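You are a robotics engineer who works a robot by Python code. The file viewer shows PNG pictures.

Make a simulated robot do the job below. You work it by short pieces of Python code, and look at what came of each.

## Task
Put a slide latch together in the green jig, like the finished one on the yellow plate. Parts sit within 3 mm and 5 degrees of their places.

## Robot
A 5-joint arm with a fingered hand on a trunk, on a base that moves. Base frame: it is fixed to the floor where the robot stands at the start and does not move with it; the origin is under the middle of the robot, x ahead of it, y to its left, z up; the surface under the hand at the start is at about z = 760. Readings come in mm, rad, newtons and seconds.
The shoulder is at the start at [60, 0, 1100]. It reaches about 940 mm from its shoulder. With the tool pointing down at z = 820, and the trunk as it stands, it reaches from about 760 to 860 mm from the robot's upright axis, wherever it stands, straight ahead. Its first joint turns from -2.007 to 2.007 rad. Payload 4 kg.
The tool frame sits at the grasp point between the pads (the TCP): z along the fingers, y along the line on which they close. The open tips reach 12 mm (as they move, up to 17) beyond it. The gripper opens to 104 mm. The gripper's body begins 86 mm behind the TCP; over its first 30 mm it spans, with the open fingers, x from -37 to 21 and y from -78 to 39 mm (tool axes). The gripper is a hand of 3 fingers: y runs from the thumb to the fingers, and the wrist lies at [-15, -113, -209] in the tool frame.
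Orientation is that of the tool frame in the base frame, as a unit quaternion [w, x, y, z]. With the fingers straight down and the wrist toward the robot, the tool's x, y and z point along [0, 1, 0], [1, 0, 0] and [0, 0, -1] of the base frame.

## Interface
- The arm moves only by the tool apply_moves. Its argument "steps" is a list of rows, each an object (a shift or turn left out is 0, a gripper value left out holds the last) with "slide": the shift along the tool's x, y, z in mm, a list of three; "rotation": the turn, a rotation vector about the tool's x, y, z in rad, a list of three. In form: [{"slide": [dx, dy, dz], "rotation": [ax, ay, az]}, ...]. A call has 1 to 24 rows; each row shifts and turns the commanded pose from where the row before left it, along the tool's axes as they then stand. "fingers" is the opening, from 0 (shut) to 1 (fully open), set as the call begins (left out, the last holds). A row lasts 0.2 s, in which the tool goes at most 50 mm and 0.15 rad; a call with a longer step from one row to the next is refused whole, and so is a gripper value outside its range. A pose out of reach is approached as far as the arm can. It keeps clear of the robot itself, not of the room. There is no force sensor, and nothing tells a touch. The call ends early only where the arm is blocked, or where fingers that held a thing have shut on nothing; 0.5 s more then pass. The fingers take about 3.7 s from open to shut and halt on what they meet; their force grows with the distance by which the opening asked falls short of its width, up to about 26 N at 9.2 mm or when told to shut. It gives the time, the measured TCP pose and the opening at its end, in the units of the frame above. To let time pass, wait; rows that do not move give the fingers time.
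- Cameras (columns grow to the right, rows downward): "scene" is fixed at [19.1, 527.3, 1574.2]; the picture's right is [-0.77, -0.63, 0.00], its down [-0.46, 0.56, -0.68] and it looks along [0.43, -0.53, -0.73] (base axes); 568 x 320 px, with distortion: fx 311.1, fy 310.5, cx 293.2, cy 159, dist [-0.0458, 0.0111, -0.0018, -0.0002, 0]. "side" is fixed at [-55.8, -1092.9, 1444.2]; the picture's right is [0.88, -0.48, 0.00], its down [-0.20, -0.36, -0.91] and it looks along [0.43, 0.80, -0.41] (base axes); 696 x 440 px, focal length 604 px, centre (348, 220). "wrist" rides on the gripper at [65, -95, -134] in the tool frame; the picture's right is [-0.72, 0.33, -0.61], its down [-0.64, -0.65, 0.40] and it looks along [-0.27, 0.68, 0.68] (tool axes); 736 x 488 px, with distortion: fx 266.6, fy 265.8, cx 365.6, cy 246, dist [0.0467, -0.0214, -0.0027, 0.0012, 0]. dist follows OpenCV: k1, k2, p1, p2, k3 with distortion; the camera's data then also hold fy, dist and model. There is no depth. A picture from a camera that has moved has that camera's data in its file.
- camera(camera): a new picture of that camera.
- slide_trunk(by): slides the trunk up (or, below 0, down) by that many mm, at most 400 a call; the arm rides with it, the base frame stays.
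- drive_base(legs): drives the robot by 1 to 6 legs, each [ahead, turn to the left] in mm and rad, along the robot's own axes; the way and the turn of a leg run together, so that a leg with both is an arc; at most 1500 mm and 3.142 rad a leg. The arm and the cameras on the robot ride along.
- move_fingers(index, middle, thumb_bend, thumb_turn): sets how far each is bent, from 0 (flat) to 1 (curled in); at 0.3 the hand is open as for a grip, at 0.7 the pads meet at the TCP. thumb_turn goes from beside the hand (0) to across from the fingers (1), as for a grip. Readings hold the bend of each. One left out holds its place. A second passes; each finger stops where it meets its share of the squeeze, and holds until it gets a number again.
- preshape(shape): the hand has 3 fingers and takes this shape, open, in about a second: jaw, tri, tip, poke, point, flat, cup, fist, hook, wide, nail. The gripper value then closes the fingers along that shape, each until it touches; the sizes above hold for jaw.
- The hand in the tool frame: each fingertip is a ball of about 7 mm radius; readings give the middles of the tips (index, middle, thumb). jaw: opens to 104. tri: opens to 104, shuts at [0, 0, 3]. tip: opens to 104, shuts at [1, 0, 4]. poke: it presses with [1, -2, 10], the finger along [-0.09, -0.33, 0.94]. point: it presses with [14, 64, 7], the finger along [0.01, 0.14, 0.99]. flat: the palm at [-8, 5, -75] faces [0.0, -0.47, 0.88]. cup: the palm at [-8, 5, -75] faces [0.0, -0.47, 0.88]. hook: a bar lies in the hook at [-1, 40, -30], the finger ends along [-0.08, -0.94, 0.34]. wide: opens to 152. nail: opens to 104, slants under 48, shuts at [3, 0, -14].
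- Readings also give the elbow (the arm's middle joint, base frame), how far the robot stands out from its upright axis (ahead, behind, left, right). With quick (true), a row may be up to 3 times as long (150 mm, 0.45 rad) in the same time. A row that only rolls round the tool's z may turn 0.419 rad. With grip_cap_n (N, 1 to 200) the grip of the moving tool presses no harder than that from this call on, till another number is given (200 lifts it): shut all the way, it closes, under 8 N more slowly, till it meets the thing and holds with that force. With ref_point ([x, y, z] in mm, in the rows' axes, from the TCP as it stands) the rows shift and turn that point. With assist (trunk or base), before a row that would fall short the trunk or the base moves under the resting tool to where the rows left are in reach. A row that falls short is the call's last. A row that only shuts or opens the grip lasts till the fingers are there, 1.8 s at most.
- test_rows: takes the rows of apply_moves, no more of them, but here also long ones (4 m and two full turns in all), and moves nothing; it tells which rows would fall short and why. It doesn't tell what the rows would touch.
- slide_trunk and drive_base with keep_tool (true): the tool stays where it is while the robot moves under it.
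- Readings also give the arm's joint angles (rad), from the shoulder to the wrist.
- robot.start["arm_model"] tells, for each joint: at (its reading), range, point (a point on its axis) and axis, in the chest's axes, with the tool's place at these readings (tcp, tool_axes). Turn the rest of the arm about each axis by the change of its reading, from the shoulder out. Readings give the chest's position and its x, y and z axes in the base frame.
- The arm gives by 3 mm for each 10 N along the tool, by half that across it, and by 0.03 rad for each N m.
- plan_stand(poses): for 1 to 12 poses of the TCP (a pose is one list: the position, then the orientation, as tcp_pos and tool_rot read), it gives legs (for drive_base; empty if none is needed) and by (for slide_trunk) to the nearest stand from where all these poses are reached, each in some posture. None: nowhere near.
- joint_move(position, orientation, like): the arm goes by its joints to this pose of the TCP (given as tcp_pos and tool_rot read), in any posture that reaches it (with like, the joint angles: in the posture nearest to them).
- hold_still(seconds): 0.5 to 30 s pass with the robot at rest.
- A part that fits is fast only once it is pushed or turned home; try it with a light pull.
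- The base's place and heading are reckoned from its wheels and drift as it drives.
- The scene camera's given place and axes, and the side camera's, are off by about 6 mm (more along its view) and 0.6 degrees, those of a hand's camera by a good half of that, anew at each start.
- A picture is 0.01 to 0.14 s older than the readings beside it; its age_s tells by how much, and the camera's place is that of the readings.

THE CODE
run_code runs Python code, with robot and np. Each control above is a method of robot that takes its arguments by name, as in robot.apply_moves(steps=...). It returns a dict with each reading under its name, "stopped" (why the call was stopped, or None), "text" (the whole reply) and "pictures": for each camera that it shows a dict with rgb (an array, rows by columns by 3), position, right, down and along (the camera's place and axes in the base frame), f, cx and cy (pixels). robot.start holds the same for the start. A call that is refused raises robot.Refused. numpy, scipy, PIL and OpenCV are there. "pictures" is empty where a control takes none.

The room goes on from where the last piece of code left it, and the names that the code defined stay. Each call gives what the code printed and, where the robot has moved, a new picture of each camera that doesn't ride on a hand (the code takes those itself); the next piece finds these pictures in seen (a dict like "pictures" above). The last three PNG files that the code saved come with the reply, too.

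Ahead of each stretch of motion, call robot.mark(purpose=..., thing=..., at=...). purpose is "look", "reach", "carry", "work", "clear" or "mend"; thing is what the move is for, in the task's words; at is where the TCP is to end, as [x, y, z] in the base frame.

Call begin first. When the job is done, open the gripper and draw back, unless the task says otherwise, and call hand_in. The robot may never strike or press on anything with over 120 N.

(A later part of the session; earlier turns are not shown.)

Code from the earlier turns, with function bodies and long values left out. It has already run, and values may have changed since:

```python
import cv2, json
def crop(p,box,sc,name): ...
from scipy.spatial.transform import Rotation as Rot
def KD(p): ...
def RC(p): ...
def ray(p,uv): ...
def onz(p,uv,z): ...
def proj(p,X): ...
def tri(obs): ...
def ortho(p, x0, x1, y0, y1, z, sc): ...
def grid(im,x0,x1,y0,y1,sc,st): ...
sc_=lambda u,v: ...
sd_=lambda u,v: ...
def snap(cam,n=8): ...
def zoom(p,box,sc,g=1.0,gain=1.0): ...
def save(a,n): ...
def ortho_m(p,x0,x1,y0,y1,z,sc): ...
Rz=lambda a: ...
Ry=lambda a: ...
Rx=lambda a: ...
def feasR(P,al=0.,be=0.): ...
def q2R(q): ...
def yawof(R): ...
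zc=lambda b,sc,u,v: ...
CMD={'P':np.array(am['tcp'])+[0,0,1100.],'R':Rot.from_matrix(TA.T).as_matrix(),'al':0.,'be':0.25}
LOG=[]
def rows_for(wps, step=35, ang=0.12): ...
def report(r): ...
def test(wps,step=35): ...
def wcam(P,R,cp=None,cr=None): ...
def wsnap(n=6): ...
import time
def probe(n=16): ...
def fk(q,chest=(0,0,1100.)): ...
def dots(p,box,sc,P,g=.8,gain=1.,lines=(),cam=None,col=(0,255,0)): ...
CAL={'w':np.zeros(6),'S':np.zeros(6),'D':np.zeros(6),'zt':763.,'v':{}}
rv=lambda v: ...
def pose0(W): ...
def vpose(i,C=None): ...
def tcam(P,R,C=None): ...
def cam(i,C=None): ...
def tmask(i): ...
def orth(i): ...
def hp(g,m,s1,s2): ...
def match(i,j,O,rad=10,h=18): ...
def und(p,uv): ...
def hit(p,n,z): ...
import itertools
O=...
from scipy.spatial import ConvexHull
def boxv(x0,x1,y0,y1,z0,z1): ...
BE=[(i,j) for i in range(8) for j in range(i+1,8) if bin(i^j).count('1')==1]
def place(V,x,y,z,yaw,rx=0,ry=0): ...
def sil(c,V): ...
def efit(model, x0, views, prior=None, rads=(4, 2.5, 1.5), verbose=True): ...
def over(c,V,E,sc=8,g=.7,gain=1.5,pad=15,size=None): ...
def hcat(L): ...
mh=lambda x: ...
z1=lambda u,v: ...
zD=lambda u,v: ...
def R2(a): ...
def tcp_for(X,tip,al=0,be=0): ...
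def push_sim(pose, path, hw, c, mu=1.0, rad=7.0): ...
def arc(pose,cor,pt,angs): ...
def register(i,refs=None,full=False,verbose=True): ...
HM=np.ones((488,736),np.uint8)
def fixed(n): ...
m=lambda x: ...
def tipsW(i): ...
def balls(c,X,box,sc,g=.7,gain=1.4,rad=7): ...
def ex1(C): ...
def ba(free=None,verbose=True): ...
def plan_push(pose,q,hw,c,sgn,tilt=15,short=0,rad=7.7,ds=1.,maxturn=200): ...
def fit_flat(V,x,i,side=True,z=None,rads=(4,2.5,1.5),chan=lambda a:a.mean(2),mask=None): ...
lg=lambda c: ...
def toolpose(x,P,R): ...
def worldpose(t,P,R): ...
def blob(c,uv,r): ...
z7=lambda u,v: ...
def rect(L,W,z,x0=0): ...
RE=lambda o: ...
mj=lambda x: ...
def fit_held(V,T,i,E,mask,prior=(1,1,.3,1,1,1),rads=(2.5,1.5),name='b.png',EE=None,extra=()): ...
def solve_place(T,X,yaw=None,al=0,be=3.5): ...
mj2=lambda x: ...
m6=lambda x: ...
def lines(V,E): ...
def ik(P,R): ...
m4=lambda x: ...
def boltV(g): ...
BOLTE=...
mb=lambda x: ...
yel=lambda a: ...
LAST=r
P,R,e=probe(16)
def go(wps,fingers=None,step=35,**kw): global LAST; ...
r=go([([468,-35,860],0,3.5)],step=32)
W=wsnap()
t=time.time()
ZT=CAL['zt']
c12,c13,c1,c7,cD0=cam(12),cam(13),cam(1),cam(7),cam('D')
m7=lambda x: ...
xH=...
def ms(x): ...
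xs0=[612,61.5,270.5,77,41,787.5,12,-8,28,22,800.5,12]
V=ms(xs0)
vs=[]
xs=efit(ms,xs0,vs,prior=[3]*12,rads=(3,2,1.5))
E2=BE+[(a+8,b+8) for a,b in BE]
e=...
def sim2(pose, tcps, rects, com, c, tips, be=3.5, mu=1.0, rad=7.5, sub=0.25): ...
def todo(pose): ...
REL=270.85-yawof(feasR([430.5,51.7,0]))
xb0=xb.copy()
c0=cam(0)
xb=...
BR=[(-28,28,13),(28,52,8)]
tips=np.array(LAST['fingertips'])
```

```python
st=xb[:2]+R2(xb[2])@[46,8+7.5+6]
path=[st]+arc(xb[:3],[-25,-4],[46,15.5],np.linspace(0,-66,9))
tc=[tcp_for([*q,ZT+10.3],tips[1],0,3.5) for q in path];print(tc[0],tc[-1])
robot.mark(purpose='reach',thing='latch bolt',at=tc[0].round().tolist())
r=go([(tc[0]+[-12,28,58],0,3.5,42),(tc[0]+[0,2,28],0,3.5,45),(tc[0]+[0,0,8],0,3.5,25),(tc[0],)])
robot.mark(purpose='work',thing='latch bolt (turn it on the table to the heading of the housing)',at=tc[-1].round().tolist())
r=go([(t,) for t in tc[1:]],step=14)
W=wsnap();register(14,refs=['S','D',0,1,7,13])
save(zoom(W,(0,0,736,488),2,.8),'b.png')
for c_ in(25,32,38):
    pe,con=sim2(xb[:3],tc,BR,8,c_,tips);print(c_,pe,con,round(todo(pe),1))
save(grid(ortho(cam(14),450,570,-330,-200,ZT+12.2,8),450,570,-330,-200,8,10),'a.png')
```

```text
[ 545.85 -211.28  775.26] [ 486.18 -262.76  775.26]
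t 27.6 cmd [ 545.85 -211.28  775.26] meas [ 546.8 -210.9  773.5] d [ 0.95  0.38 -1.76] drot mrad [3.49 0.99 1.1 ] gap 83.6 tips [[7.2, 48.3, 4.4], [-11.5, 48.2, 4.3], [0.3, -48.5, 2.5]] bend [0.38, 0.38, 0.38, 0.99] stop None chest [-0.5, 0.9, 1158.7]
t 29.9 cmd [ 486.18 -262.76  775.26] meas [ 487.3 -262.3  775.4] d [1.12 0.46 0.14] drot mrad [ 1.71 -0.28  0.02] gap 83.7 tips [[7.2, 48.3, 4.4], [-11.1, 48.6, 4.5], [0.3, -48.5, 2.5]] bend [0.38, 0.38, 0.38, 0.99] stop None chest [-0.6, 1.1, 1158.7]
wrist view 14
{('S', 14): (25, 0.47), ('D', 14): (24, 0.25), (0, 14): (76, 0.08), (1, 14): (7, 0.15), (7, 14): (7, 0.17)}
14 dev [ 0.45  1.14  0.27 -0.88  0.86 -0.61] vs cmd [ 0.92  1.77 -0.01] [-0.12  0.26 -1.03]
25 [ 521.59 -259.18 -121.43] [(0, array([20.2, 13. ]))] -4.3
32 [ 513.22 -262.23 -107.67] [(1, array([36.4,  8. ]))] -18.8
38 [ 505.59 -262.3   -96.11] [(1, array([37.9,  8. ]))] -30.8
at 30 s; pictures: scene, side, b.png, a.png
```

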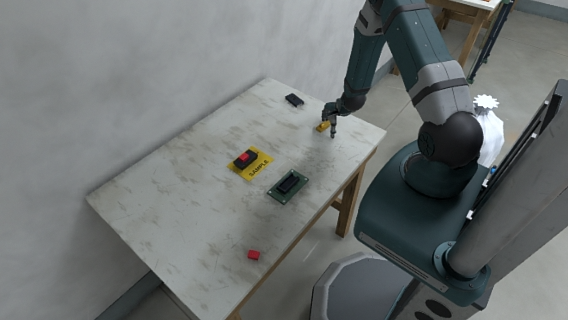

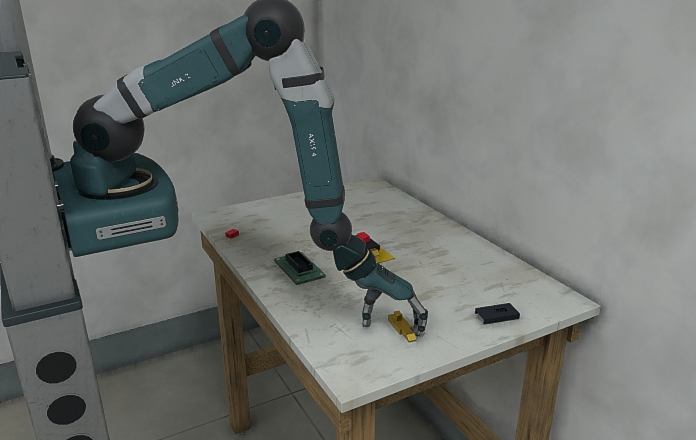

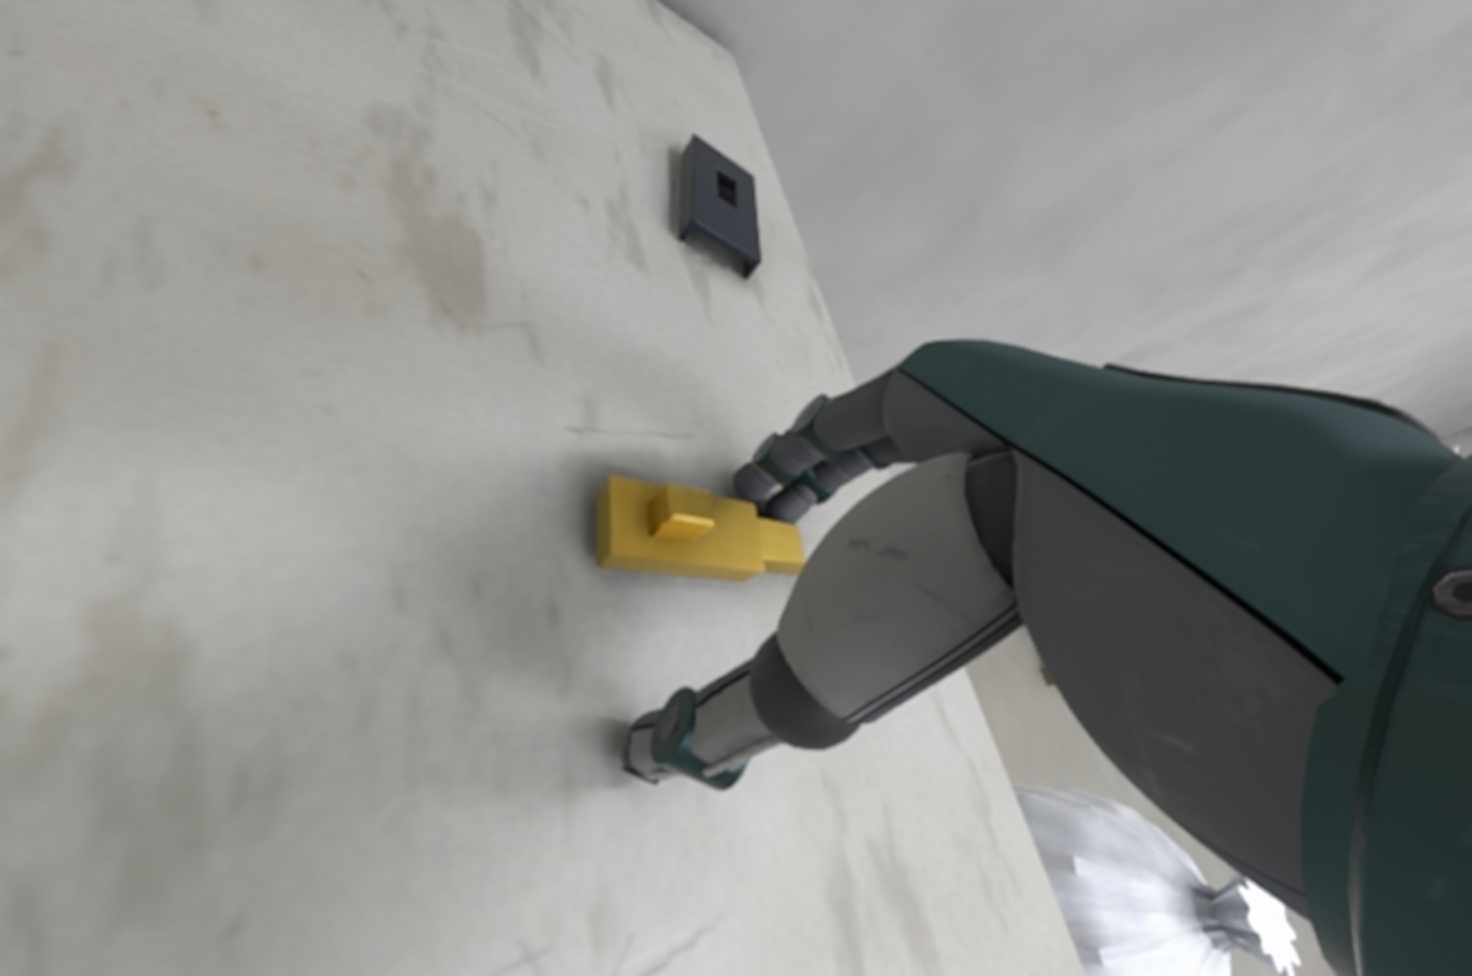

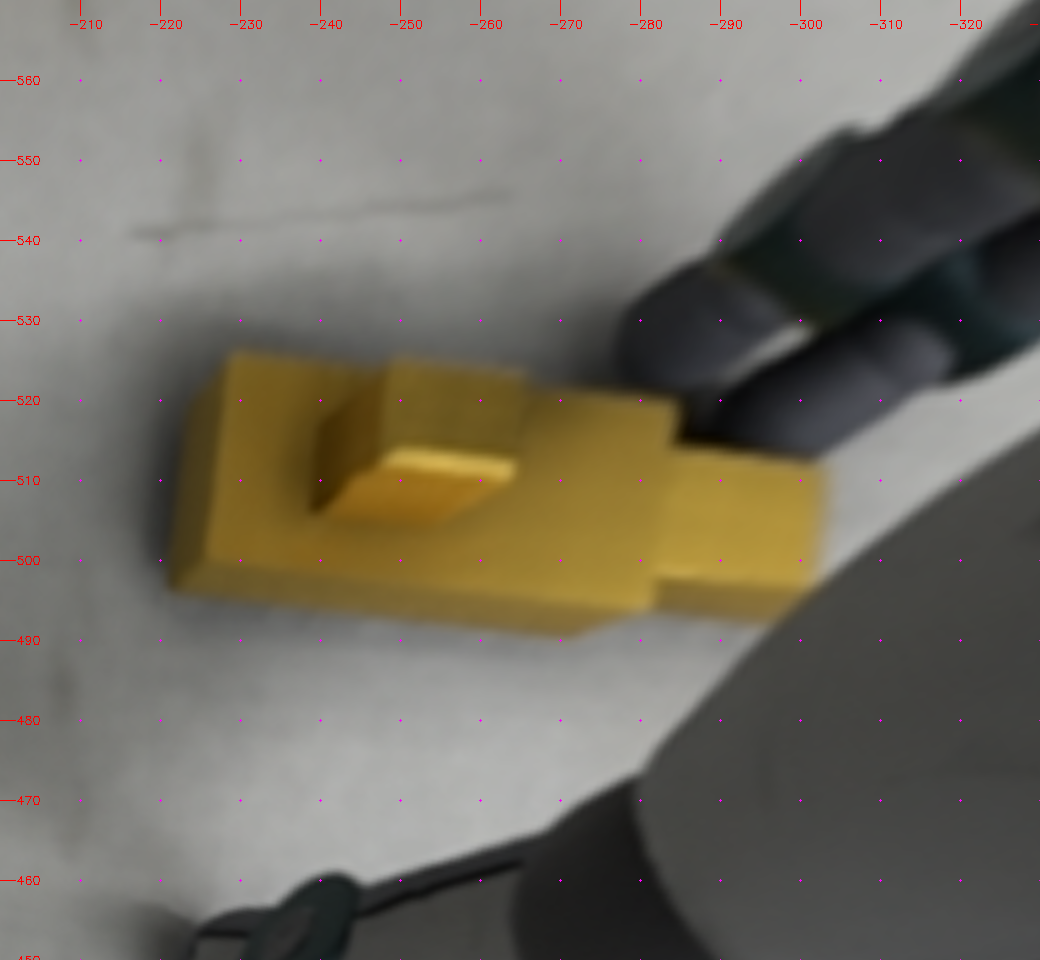

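```python
c=cam(14);cD=fixed('D')
EB=[(0,4),(0,2),(3,7,0,.3),(3,7,.7,1),(1,3),(11,15),(8,12,.4,1),(19,23),(16,17),(16,18),(17,19),(21,23),(4,5),(0,1),(2,3)]
chrom=lambda a:np.dstack([a[...,0]-a[...,2],a.mean(2)*.5])
x0=np.r_[510,-255.3,-96.3,xb[3:]]
xb1=efit(mb,x0,[(c,chrom(c['f32']),EB,None)],prior=[2,2,2]+[.5]*10,rads=(2,1.5))
save(hcat([over(k,mb(xb1),BOLTE,size=800,g=.9,gain=1.3,pad=8) for k in(c,cD)]),'a.png')
print(todo(xb1[:3]),[np.r_[R2(-xb1[2])@(t[:2]-xb1[:2]),t[2]-ZT] for t in tipsW(14)])
for com in(4,8,12):
  for c_ in(32,35,38):
    pe,con=sim2(xb[:3],[t+[1,1.5,0] for t in tc],BR,com,c_,tips,rad=7);print(com,c_,pe,con)
```

```text
fit [ 510.45 -255.15  -96.75   55.33   26.48   11.07   28.63   16.08    8.71   -7.53   13.59   10.13   25.88] sd [0.05 0.09 0.06 0.18 0.1  0.13 0.5  0.14 0.5  0.14 0.35 0.32 0.25] n 209 rms px 0.2
-29.235362936040815 [array([27.5 , 22.55, 11.34]), array([43.21, 13.23, 10.12]), array([-17.26, -63.57,  12.8 ])]
4 32 [ 512.98 -259.46 -104.35] [(1, array([38.,  8.]))]
4 35 [ 509.52 -259.47  -99.28] [(1, array([38.6,  8. ]))]
4 38 [ 506.2  -259.76  -94.45] [(1, array([39.2,  8. ]))]
8 32 [ 513.76 -259.51 -105.51] [(1, array([37.9,  8. ]))]
8 35 [ 509.85 -259.47  -99.75] [(1, array([38.5,  8. ]))]
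8 38 [ 506.14 -259.78  -94.36] [(1, array([39.2,  8. ]))]
12 32 [ 514.   -259.53 -105.87] [(1, array([37.8,  8. ]))]
12 35 [ 509.6  -259.49  -99.4 ] [(1, array([38.6,  8. ]))]
12 38 [ 505.5  -259.87  -93.45] [(1, array([39.3,  8. ]))]
at 30 s; pictures: a.png
```

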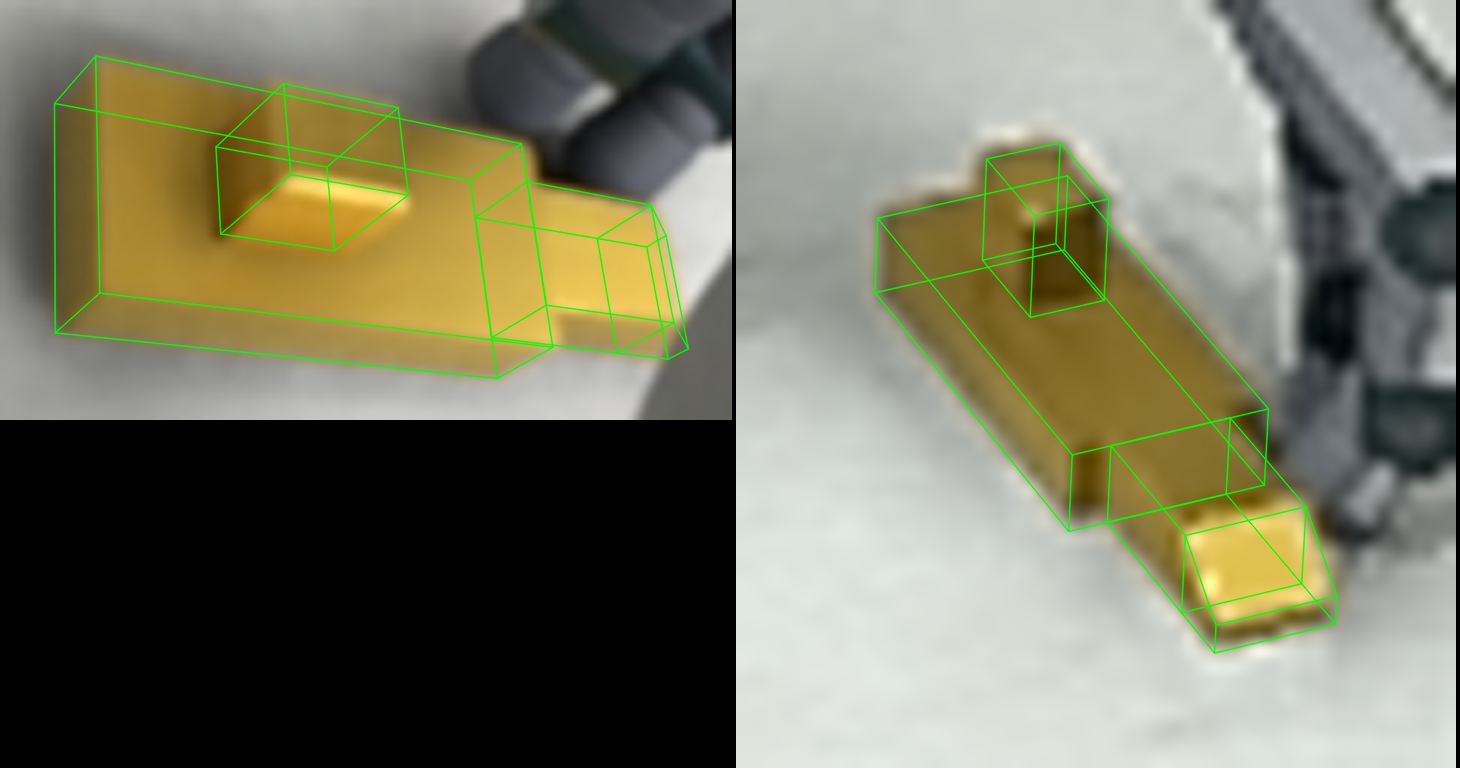

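```python
GB=np.array([55.8,26.2,11.7,28.8,15.9,8.7,-7.9,13.7,10.2,26.1]);BV=boltV(GB)
P,R=vpose(14);off=P-CMD['P'];tips=np.array(LAST['fingertips'])
for tot in(22,25,28,31,34):
    path=arc(xb1[:3],[-45,-6],[43.2,13.3],np.linspace(0,-tot,5))
    tc2=[tcp_for([*q,ZT+10.3],tips[1],0,3.5) for q in path]
    print(tot,[(lambda pe,con:(pe.round(1),round(todo(pe),1)))(*sim2(xb1[:3],tc2,BR,com,36.7,tips,rad=5.3)) for com in(4,8,12)])
tot=28
path=arc(xb1[:3],[-45,-6],[43.2,13.3],np.linspace(0,-tot,5));tc2=[tcp_for([*q,ZT+10.3],tips[1],0,3.5) for q in path]
```

```text
22 [(array([ 492.6, -252.8, -122.1]), np.float64(-4.7)), (array([ 492.1, -252.8, -121.1]), np.float64(-5.8)), (array([ 491.4, -252.8, -119.6]), np.float64(-7.3))]
25 [(array([ 489.6, -251.5, -125.2]), np.float64(-1.7)), (array([ 488.9, -251.4, -123.8]), np.float64(-3.1)), (array([ 488. , -251.4, -121.8]), np.float64(-5.1))]
28 [(array([ 486.6, -250. , -128.3]), np.float64(1.4)), (array([ 485.8, -249.9, -126.6]), np.float64(-0.4)), (array([ 484.7, -249.8, -124.1]), np.float64(-2.9))]
31 [(array([ 483.7, -248.4, -131.4]), np.float64(4.5)), (array([ 482.7, -248.2, -129.3]), np.float64(2.3)), (array([ 481.4, -248. , -126.3]), np.float64(-0.7))]
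34 [(array([ 480.9, -246.5, -134.5]), np.float64(7.6)), (array([ 479.7, -246.3, -132. ]), np.float64(5.0)), (array([ 478.1, -246. , -128.4]), np.float64(1.4))]
at 30 s; pictures: none, as the robot has not moved
```

```python
path=arc(xb1[:3],[-45,-6],[43.2,13.3],np.linspace(0,-27,5));tc2=[tcp_for([*q,ZT+10.3],tips[1],0,3.5) for q in path]
robot.mark(purpose='work',thing='latch bolt (turn it on the table to the heading of the housing)',at=tc2[-1].round().tolist())
r=go([(t-[.8,.8,0],) for t in tc2[1:]],step=14)
W=wsnap();register(15,refs=['S','D',0,1,7,14])
c=cam(15);cD=fixed('D');pe,_=sim2(xb1[:3],tc2,BR,8,36.7,tips,rad=5.3)
def coarse(c,polyV,x0,z,score,rng_=(6,6,8),st=(1,1,1)):
    pass
def mask_fit(c,parts,x0,z,ind,valid=None):
    # coarse pose from silhouette overlap; ind: +1 inside part, -1 outside, 0 unknown
    from scipy.optimize import minimize
    q=proj(c,place(np.concatenate(parts),x0[0],x0[1],z,x0[2]));o=(q.min(0)-40).astype(int).clip(0);e=(q.max(0)+40).astype(int);I=cv2.resize(ind[o[1]:e[1],o[0]:e[0]].astype(np.float32),None,fx=3,fy=3)
    def f(x):
        m=np.zeros(I.shape,np.uint8)
        for V in parts:
            q=(proj(c,place(V,x[0],x[1],z,x[2]))-o+.5)*3-.5;cv2.fillConvexPoly(m,(q[ConvexHull(q).vertices]*16).astype(np.int32),255,cv2.LINE_AA,4)
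        return -(m*I).sum()/255
    x0=np.array(x0,float);return minimize(f,x0,method='Nelder-Mead',options=dict(initial_simplex=np.r_[[x0],x0+np.eye(3)*4],xatol=.05,fatol=1)).x
def fit_bolt(i,x0,z=None):
    z=ZT if z is None else z;c=cam(i);a=c['f32'];ind=np.clip((a[...,0]-a[...,2]-45)/30,-1,1)*HM
    x=mask_fit(c,[BV[:8],np.r_[BV[8:16],BV[24:]],BV[16:24]],x0,z,ind);print('coarse',x)
    m=lambda x:place(BV,x[0],x[1],z,x[2]);x=efit(m,x,[(c,chrom(a),EB,HM)],rads=(2,1.5))
    save(hcat([over(k,m(x),BOLTE,size=800,g=.9,gain=1.3,pad=8) for k in(c,fixed('D'))]),'a.png')
    print('todo',todo(x),[np.r_[R2(-x[2])@(t[:2]-x[:2]),t[2]-z] for t in tipsW(i)]);return x
xb2=fit_bolt(15,pe)
```

```text
t 31.0 cmd [ 445.91 -254.97  775.43] meas [ 446.7 -254.1  775.1] d [ 0.79  0.87 -0.33] drot mrad [-3.43 -1.04 -3.26] gap 83.9 tips [[6.8, 49.2, 4.2], [-11.1, 48.6, 4.5], [0.3, -48.5, 2.5]] bend [0.38, 0.38, 0.38, 0.98] stop None chest [-0.7, 1.1, 1158.7]
wrist view 15
{('S', 15): (16, 0.29), ('D', 15): (14, 0.25), (0, 15): (56, 0.08), (1, 15): (13, 0.14), (7, 15): (12, 0.22), (14, 15): (75, 0.11)}
15 dev [ 0.58  1.16  0.62 -0.31  0.1  -1.15] vs cmd [ 0.9   1.44 -0.09] [-2.85 -1.52 -3.97]
coarse [ 492.03 -250.79 -133.16]
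fit [ 491.84 -250.52 -133.14] sd [0.03 0.04 0.09] n 173 rms px 0.31
todo 6.510430063937406 [array([23.41, 17.98, 11.74]), array([41.27, 18.32, 10.37]), array([ 35.07, -79.25,  12.75])]
at 31 s; pictures: scene, side, a.png
```

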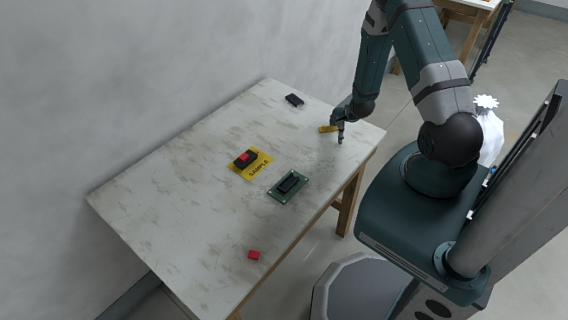

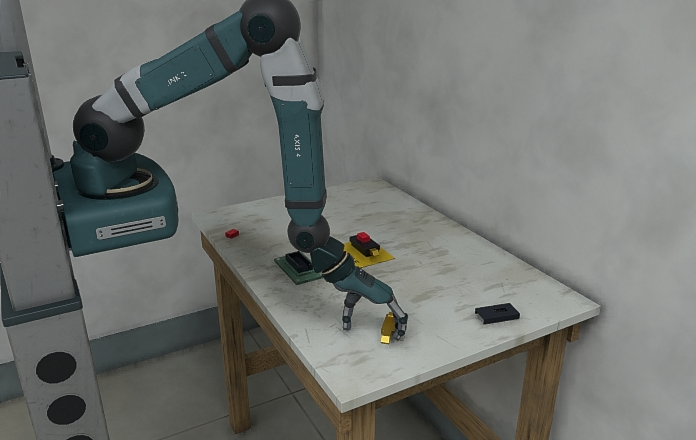

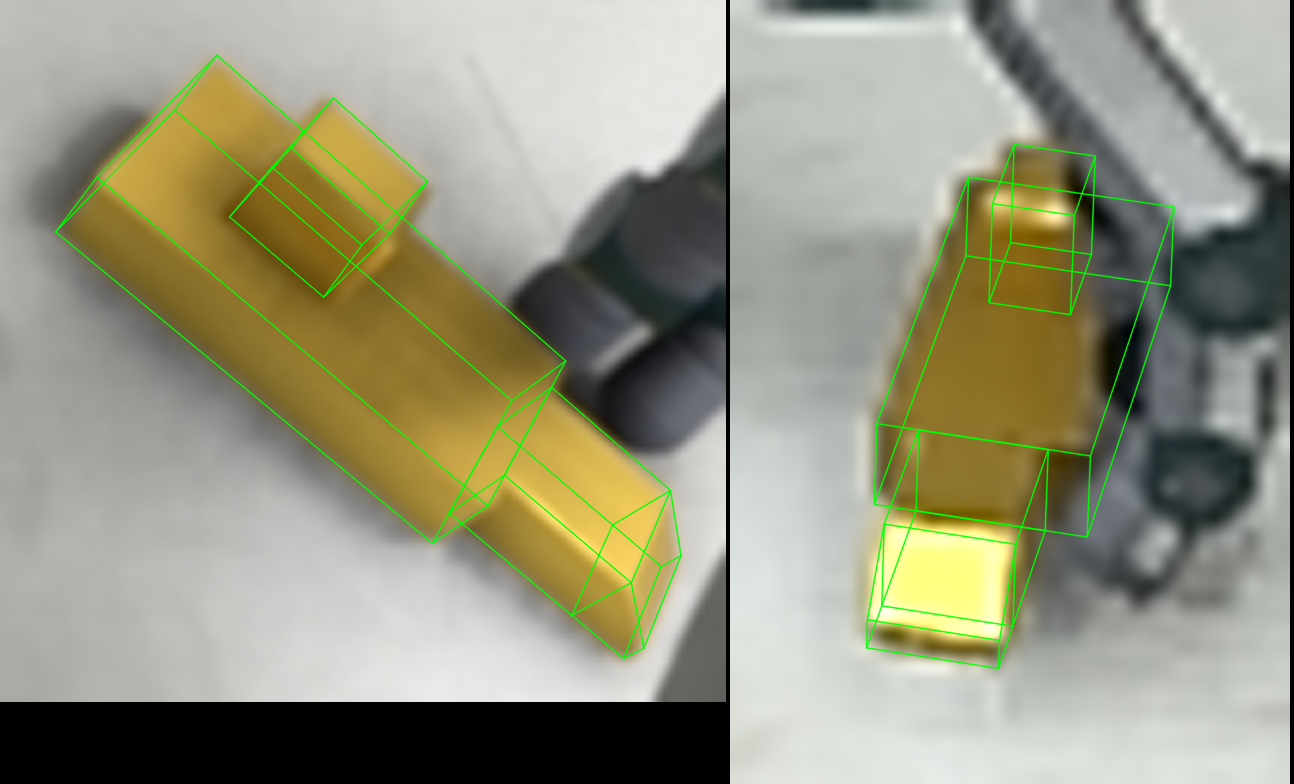

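```python
tips=np.array(LAST['fingertips'])
pw=lambda pose,l:np.array(pose[:2])+R2(pose[2])@np.array(l,float)
pts=[pw(xb2,l) for l in([21,22],[0,24],[-21,23],[-23,18],[-23,11.2])]
tc3=[tcp_for([*q,ZT+11.3],tips[0],0,3.5)-[.8,0,0] for q in pts]
robot.mark(purpose='mend',thing='latch bolt (turn it back a little)',at=tc3[-1].round().tolist())
r=go([(t,) for t in tc3],step=25)
W=wsnap();register(16,refs=['S','D',0,1,7,14,15])
xb3=fit_bolt(16,np.r_[pw(xb2,[0,-4]),xb2[2]+6])
```

```text
t 32.4 cmd [ 470.58 -218.99  775.04] meas [ 470.5 -218.4  774.2] d [-0.08  0.59 -0.84] drot mrad [-0.23 -0.28  4.18] gap 83.8 tips [[6.8, 49.2, 4.2], [-11.1, 48.6, 4.5], [0.3, -48.5, 2.5]] bend [0.38, 0.38, 0.38, 0.98] stop None chest [-0.7, 1.1, 1158.7]
wrist view 16
{('S', 16): (49, 0.42), ('D', 16): (46, 0.27), (0, 16): (91, 0.11), (1, 16): (17, 0.18), (7, 16): (9, 0.3), (14, 16): (104, 0.11), (15, 16): (76, 0.1)}
16 dev [ 0.41  1.25  0.11 -0.17  1.22 -1.09] vs cmd [ 0.68  1.18 -0.17] [-0.79  2.03  2.72]
coarse [ 486.29 -249.15 -127.12]
fit [ 485.81 -249.91 -125.14] sd [0.1  0.1  0.41] n 40 rms px 0.18
todo -1.802540905771366 [array([-24.91,  18.82,  11.17]), array([-7.07, 18.22,  9.74]), array([-18.33, -78.88,  12.4 ])]
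at 32 s; pictures: scene, side, a.png
```

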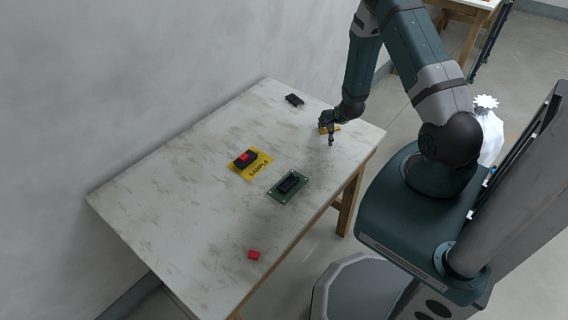

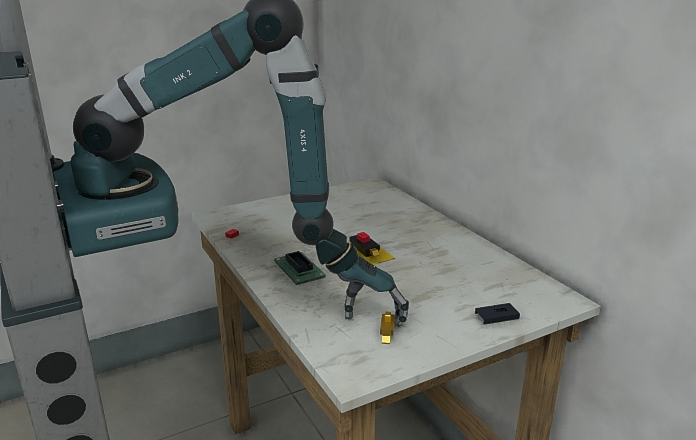

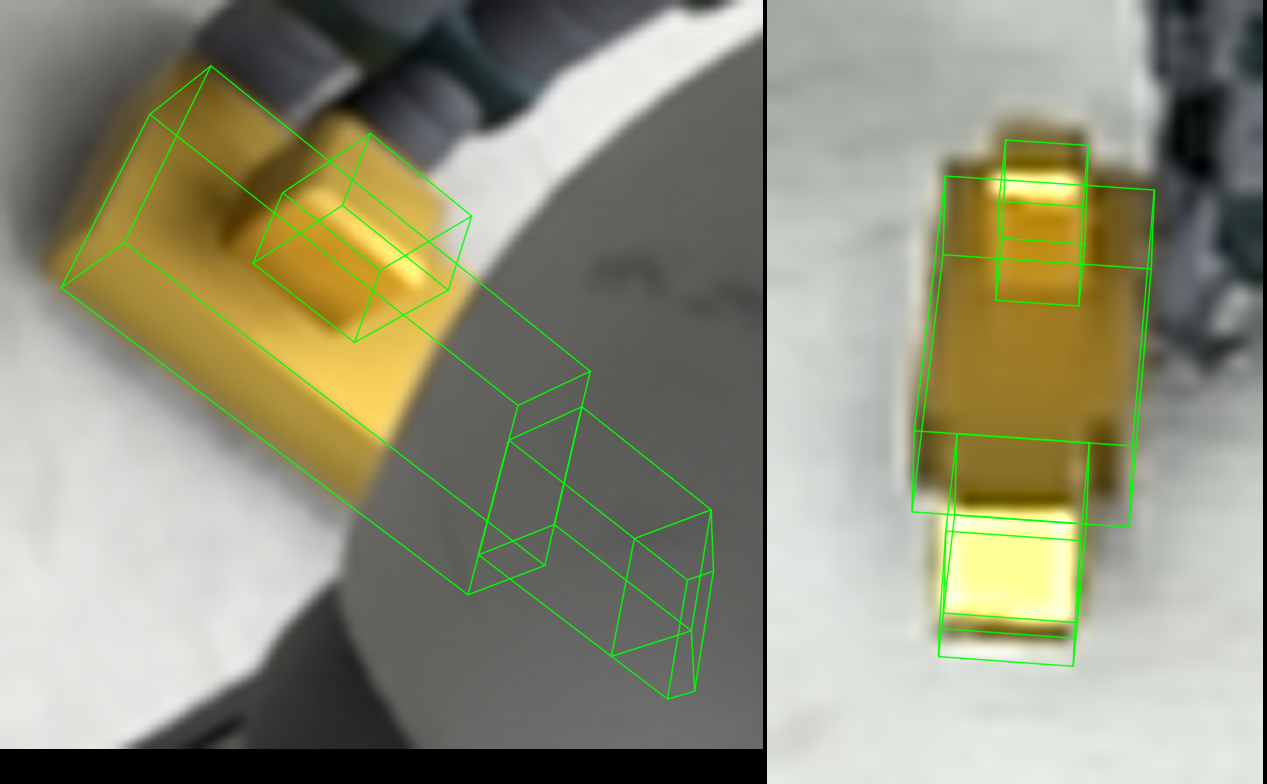

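```python
TM=np.ones((488,736),np.uint8);cv2.fillPoly(TM,[np.array([(456,226),(428,240),(406,258),(391,285),(384,312),(340,340),(305,370),(305,420),(400,488),(736,488),(736,200)],np.int32)],0)
TM2=np.ones((488,736),np.uint8);cv2.fillPoly(TM2,[np.array([(456,226),(428,240),(406,258),(391,285),(385,300),(360,300),(340,298),(326,320),(326,350),(400,488),(736,488),(736,200)],np.int32)],0)
def fit_bolt(i,x0,z=None,M=TM):
    z=ZT if z is None else z;c=cam(i);a=c['f32'];ind=np.clip((a[...,0]-a[...,2]-45)/30,-1,1)*M;cD=fixed('D')
    x=mask_fit(c,[BV[:8],np.r_[BV[8:16],BV[24:]],BV[16:24]],x0,z,ind);print('coarse',x)
    m=lambda x:place(BV,x[0],x[1],z,x[2]);x=efit(m,x,[(c,chrom(a),EB,M)],rads=(2,1.5))
    xd=efit(m,x,[(cD,cD['f32'][...,2],[(1,5),(3,7),(1,3,0,.25),(1,3,.75,1),(24,26),(17,19)],None)],rads=(2,1.5))
    save(hcat([over(k,m(x),BOLTE,size=800,g=.9,gain=1.3,pad=8) for k in(c,cD)]),'a.png')
    print('todo',todo(x),[np.r_[R2(-x[2])@(t[:2]-x[:2]),t[2]-z] for t in tipsW(i)]);return x
xb3=fit_bolt(16,np.r_[pw(xb3,[-3.3,0]),-126])
```

```text
coarse [ 486.69 -249.08 -124.68]
fit [ 485.85 -249.96 -124.85] sd [0.06 0.07 0.24] n 72 rms px 0.18
fit [ 487.61 -246.62 -125.42] sd [0.26 0.31 0.73] n 25 rms px 0.29
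todo -2.09806065819771 [array([-24.84,  18.89,  11.17]), array([-6.99, 18.2 ,  9.74]), array([-18.75, -78.84,  12.4 ])]
at 32 s; pictures: a.png
```

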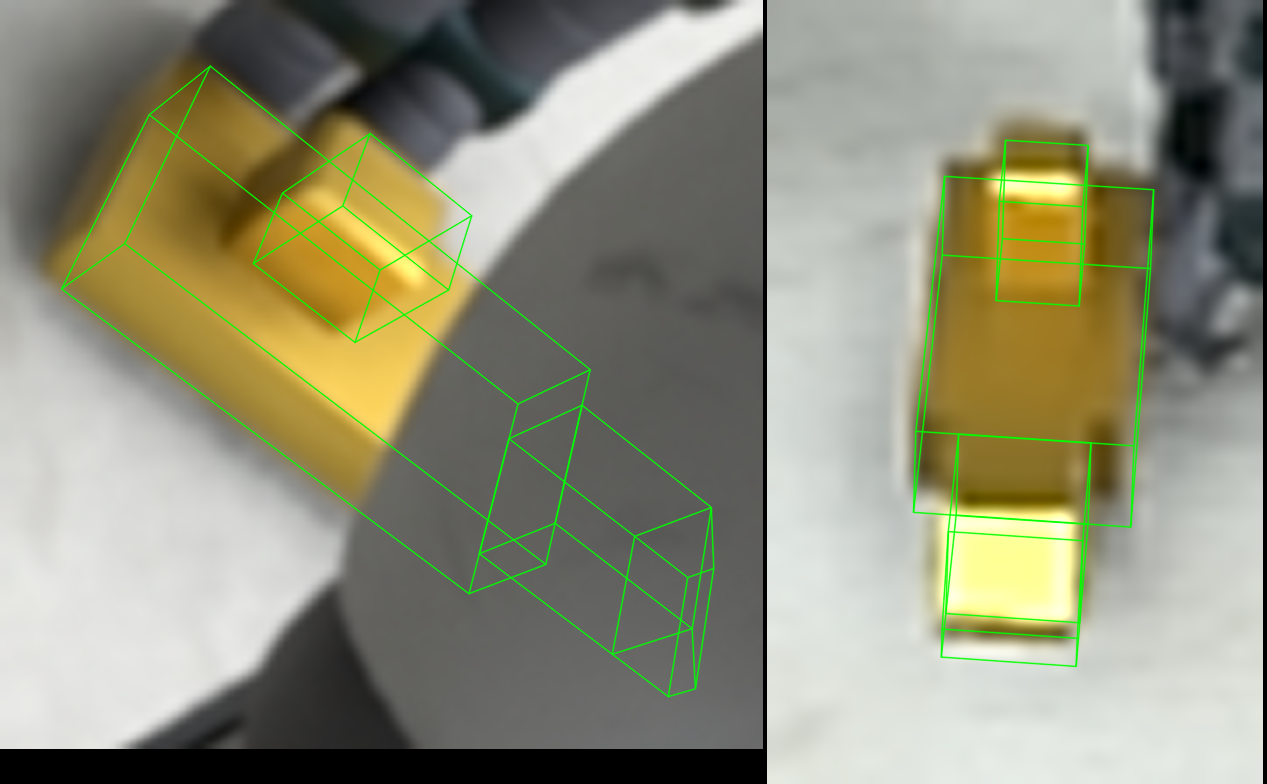

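```python
def visE(c,V,E,parts,n=20):
    eq=[ConvexHull(V[p]).equations for p in parts];out=[];o=c['position']
    for e in E:
        ts=(np.arange(n)+.5)/n;X=V[e[0]]+ts[:,None]*(V[e[1]]-V[e[0]]);d=o-X;d/=np.linalg.norm(d,axis=1,keepdims=True);vis=np.ones(n,bool)
        S=X[:,None]+np.arange(.4,90,.4)[None,:,None]*d[:,None]
        for q in eq: vis&=~((S@q[:,:3].T+q[:,3]).max(2)<-.02).any(1)
        k=0
        while k<n:
            if vis[k]:
                j=k
                while j<n and vis[j]:j+=1
                out.append((e[0],e[1],k/n,j/n));k=j
            else:k+=1
    return out
def esearch(model,x0,views,deltas):
    G=[]
    for c,im,E,M in views:
        im=im if im.ndim==3 else im[...,None];im=np.ascontiguousarray(im,np.float32);b=cv2.GaussianBlur(im,(0,0),.8).reshape(im.shape)
        gy,gx=np.gradient(b,axis=(0,1))
        if M is not None:gx*=M[...,None];gy*=M[...,None]
        V=model(x0);I=[];J=[];T=[]
        for e in E:
            t0,t1=e[2:4] if len(e)>2 else(0,1);a,b=proj(c,V[list(e[:2])]);n=max(1,int(np.linalg.norm(b-a)*(t1-t0)/2))
            for t in (np.arange(n)+.5)/n:I.append(e[0]);J.append(e[1]);T.append(t0+(t1-t0)*t)
        T=np.array(T)[:,None];X=V[I]*(1-T)+V[J]*T;d=proj(c,X+(V[J]-V[I])*1e-3)-proj(c,X);d/=np.linalg.norm(d,axis=1,keepdims=True)+1e-12;G.append((c,gx,gy,I,J,T,d))
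    best=(-1,None)
    for dl in deltas:
        V=model(x0+dl);sc=0
        for c,gx,gy,I,J,T,d in G:
            q=proj(c,V[I]*(1-T)+V[J]*T).round().astype(int);u=q[:,0].clip(0,gx.shape[1]-1);v=q[:,1].clip(0,gx.shape[0]-1)
            sc+=np.sqrt(np.linalg.norm(gx[v,u]*d[:,1:2]-gy[v,u]*d[:,0:1],axis=1)).sum()
        if sc>best[0]:best=(sc,x0+dl)
    return best[1]
def dgrid(*ax):return np.array(list(itertools.product(*[np.arange(-a,a+1e-6,b) for a,b in ax])))
BP=[list(range(8)),list(range(8,16))+[24,25,26,27],list(range(16,24))]
BOLTE2=[e for e in BOLTE if e not in[(12,13),(14,15),(12,14),(9,11),(8,10),(17,21)]]
def fit_part(V,E,parts,i,x0,z=None,M=TM,ch=chrom,srch=((5,.8),(5,.8),(4,1.33)),side=True):
    z=ZT if z is None else z;c=cam(i);x0=np.array(x0,float);m=lambda x:place(V,x[0],x[1],z,x[2]);im=ch(c['f32']);cD=fixed('D')
    x=esearch(m,x0,[(c,im,visE(c,m(x0),E,parts),M)],dgrid(*srch));print('coarse',x)
    Ev=visE(c,m(x),E,parts);x=efit(m,x,[(c,im,Ev,M)],rads=(2,1.5))
    save(hcat([over(k,m(x),visE(k,m(x),E,parts),size=800,g=.8,gain=1.4,pad=8) for k in(c,cD)]),'a.png')
    print('todo',todo(x),[np.r_[R2(-x[2])@(t[:2]-x[:2]),t[2]-z] for t in tipsW(i)]);return x
xb3=fit_part(BV,BOLTE2,BP,16,xb3)
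```

```text
coarse [ 488.05 -246.96 -124.86]
fit [ 487.77 -247.   -125.18] sd [0.05 0.04 0.17] n 158 rms px 0.31
todo -1.3592399041500585 [array([-21.43,  18.88,  11.17]), array([-3.58, 18.29,  9.74]), array([-14.78, -78.81,  12.4 ])]
at 32 s; pictures: a.png
```

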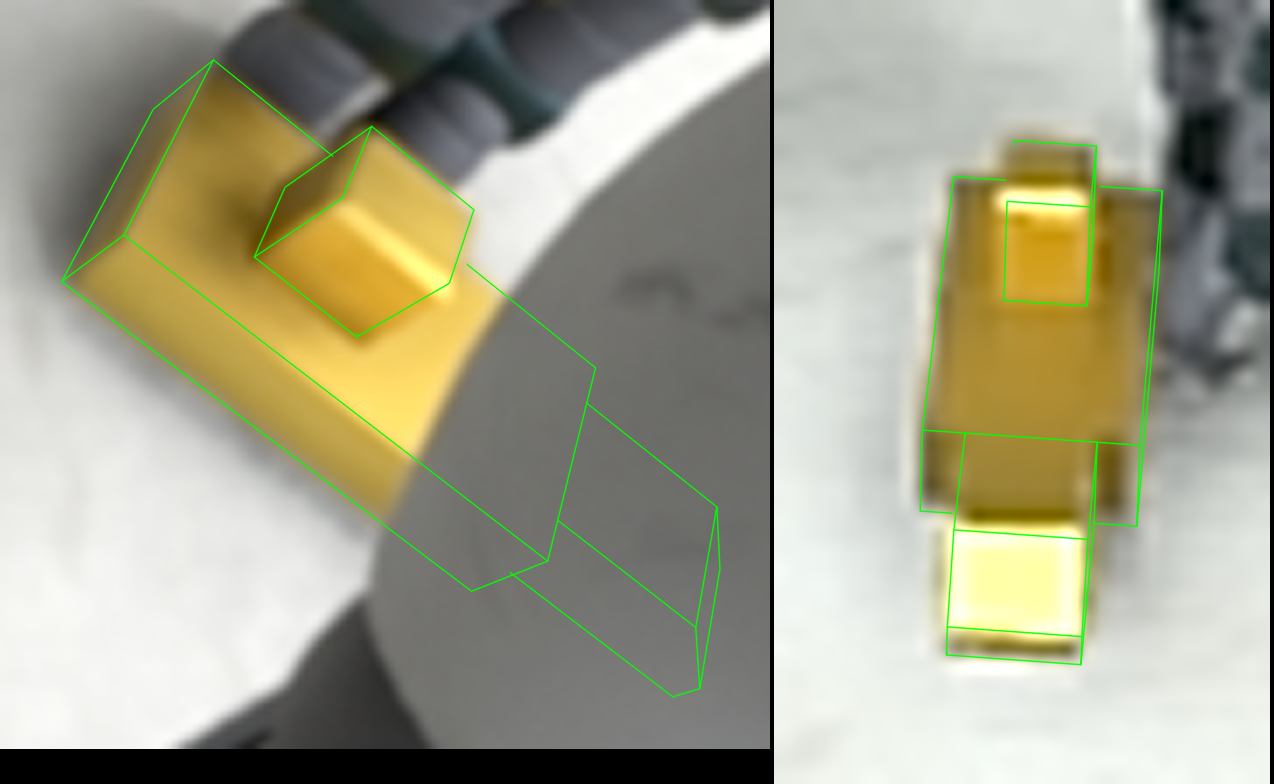

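```python
stem=np.r_[pw(xb3,[-7.9,0]),ZT+20.7]
G=tcp_for(stem,[-2.3,-1.0,3.7],0,3.5);Gc=G-[1.0,1.3,0]
robot.mark(purpose='reach',thing='latch bolt',at=G.round().tolist())
p=CMD['P']
r=go([(p+(Gc-p)*[.5,.5,.6],)],step=25)
r=go([(Gc,)],fingers=0.2,step=10)
W=wsnap();register(17,refs=['S','D',0,1,7,14,15,16])
xb4=fit_part(BV,BOLTE2,BP,17,xb3,M=TM2,srch=((1,.5),(1,.5),(1,1)))
save(balls(cam(17),tipsW(17),(280,220,430,370),7),'b.png')
```

```text
t 33.0 cmd [ 481.96 -229.87  780.71] meas [ 482.6 -228.3  780.9] d [0.64 1.57 0.19] drot mrad [ 2.87 -1.11 -1.52] gap 83.8 tips [[5.3, 47.7, 3.3], [-11.1, 48.6, 4.5], [0.3, -48.5, 2.5]] bend [0.38, 0.38, 0.38, 0.98] stop None chest [-0.6, 1.0, 1158.7]
t 33.9 cmd [ 493.34 -240.75  784.5 ] meas [ 493.6 -240.7  784.7] d [0.26 0.05 0.2 ] drot mrad [2.12 0.66 0.3 ] gap 40.1 tips [[6.5, 25.7, 4.6], [-11.0, 24.6, 4.5], [0.1, -29.0, 3.1]] bend [0.56, 0.56, 0.5, 1.0] stop None chest [-0.7, 1.1, 1158.7]
wrist view 17
{('S', 17): (45, 0.38), ('D', 17): (42, 0.21), (0, 17): (104, 0.1), (1, 17): (14, 0.16), (7, 17): (7, 0.37), (14, 17): (111, 0.1), (15, 17): (68, 0.08), (16, 17): (150, 0.09)}
17 dev [ 0.3   1.68  0.33 -0.12  0.31 -1.03] vs cmd [1.35 1.69 0.53] [ 0.82  0.34 -1.34]
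coarse [ 487.77 -247.   -125.18]
fit [ 487.43 -246.73 -125.26] sd [0.06 0.05 0.19] n 109 rms px 0.3
todo -1.2740575483114753 [array([-17.  ,  27.25,  20.86]), array([ 0.46, 26.  , 19.88]), array([-10.99, -27.5 ,  22.  ])]
at 34 s; pictures: scene, side, a.png, b.png
```

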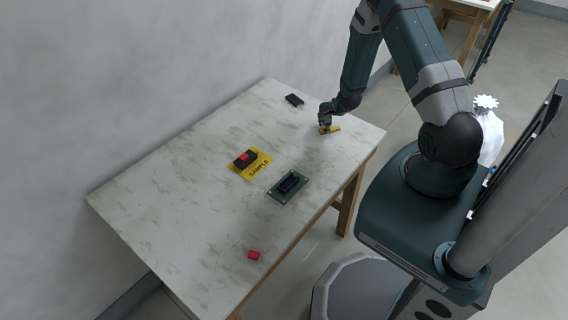

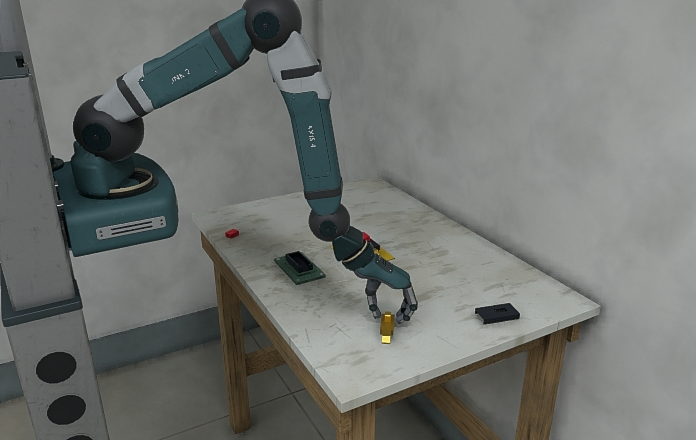

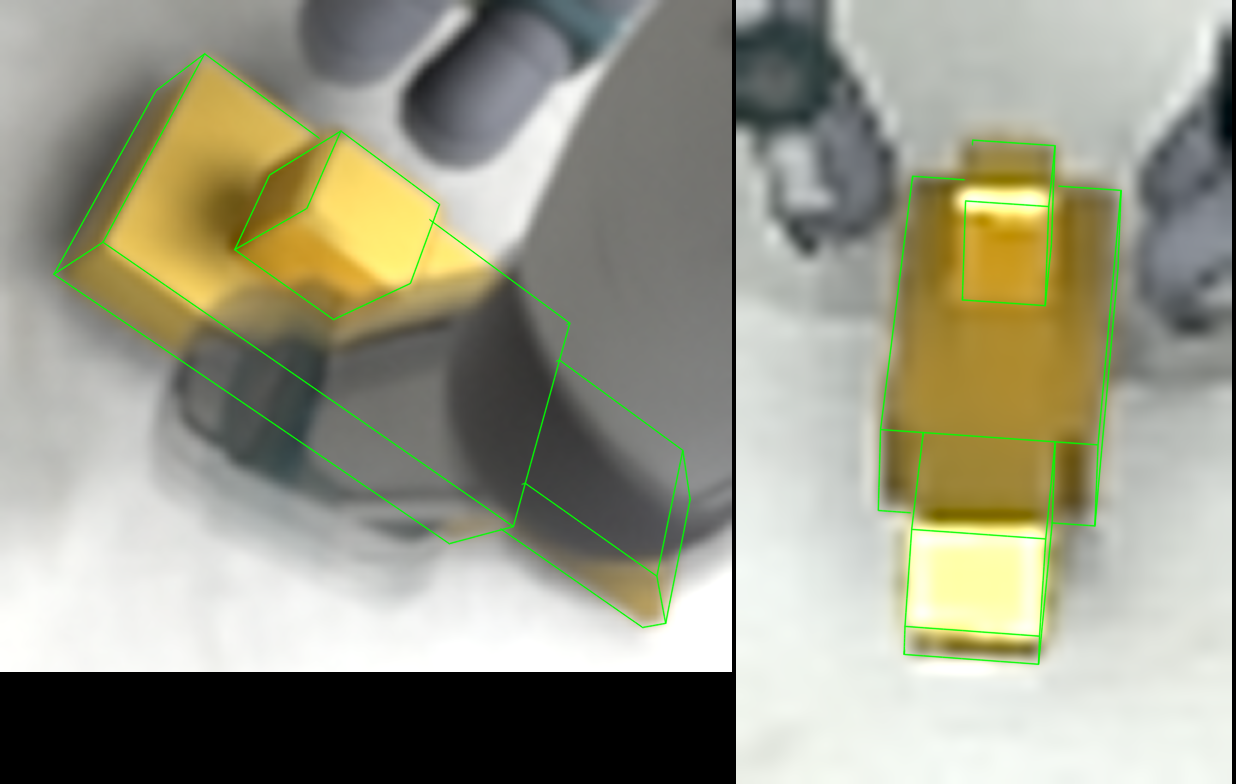

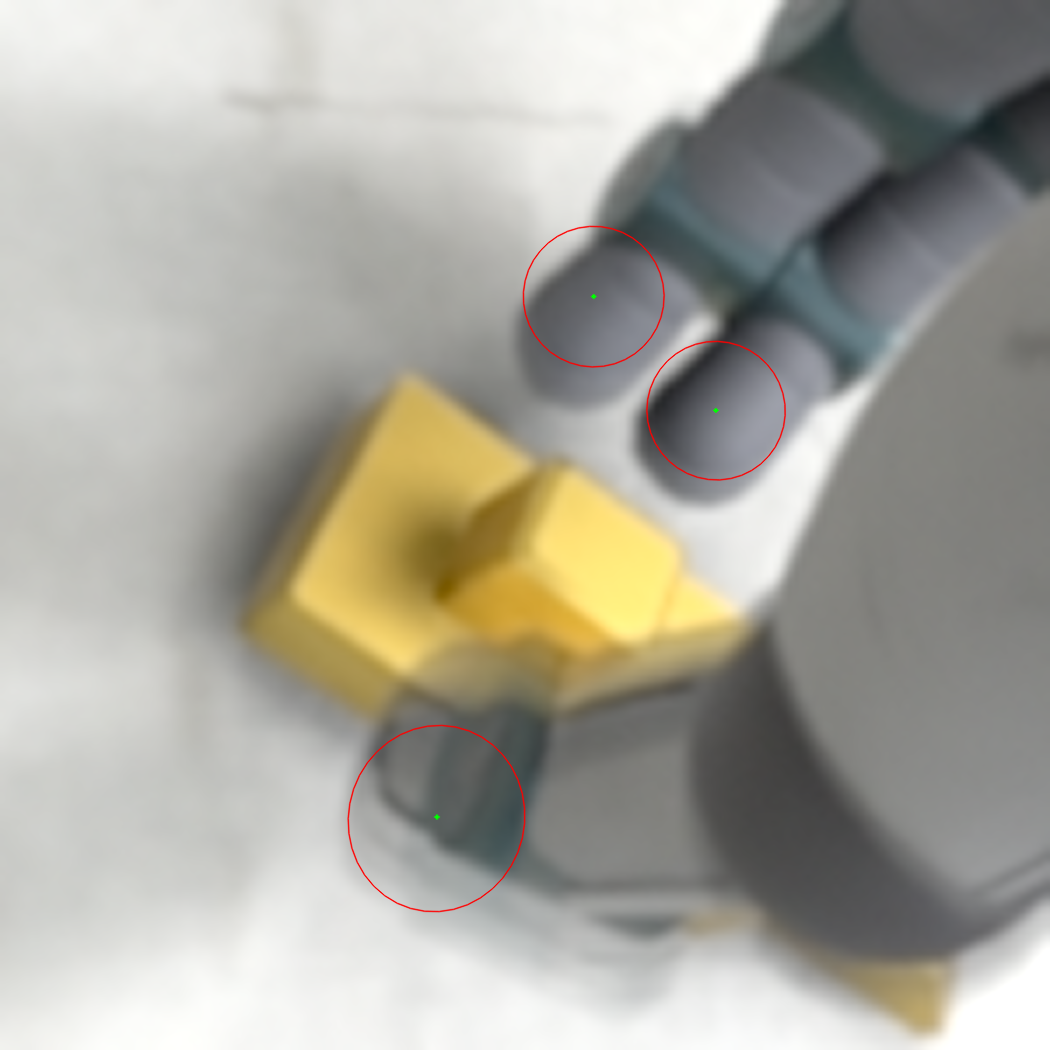

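```python
r=go([(CMD['P'],)],fingers=0.0,grip_cap_n=14)
W=wsnap();register(18,refs=['S','D',0,14,15,16,17])
save(balls(cam(18),tipsW(18),(280,220,430,380),7),'b.png')
```

```text
t 35.7 cmd [ 493.34 -240.75  784.5 ] meas [ 493.4 -240.7  784.4] d [ 0.06  0.05 -0.1 ] drot mrad [ 0.34 -0.25  0.25] gap 9.2 tips [[4.3, 8.2, 4.0], [-11.3, 8.8, 3.0], [-0.2, -12.2, 1.8]] bend [0.69, 0.69, 0.65, 1.0] stop None chest [-0.6, 1.1, 1158.7]
wrist view 18
{('S', 18): (45, 0.37), ('D', 18): (42, 0.24), (0, 18): (101, 0.09), (14, 18): (110, 0.08), (15, 18): (70, 0.07), (16, 18): (152, 0.1), (17, 18): (177, 0.05)}
18 dev [ 0.6   1.49  0.6  -0.46  0.53 -1.03] vs cmd [1.15 1.81 0.21] [ 0.51  0.16 -1.36]
at 36 s; pictures: scene, side, b.png
```

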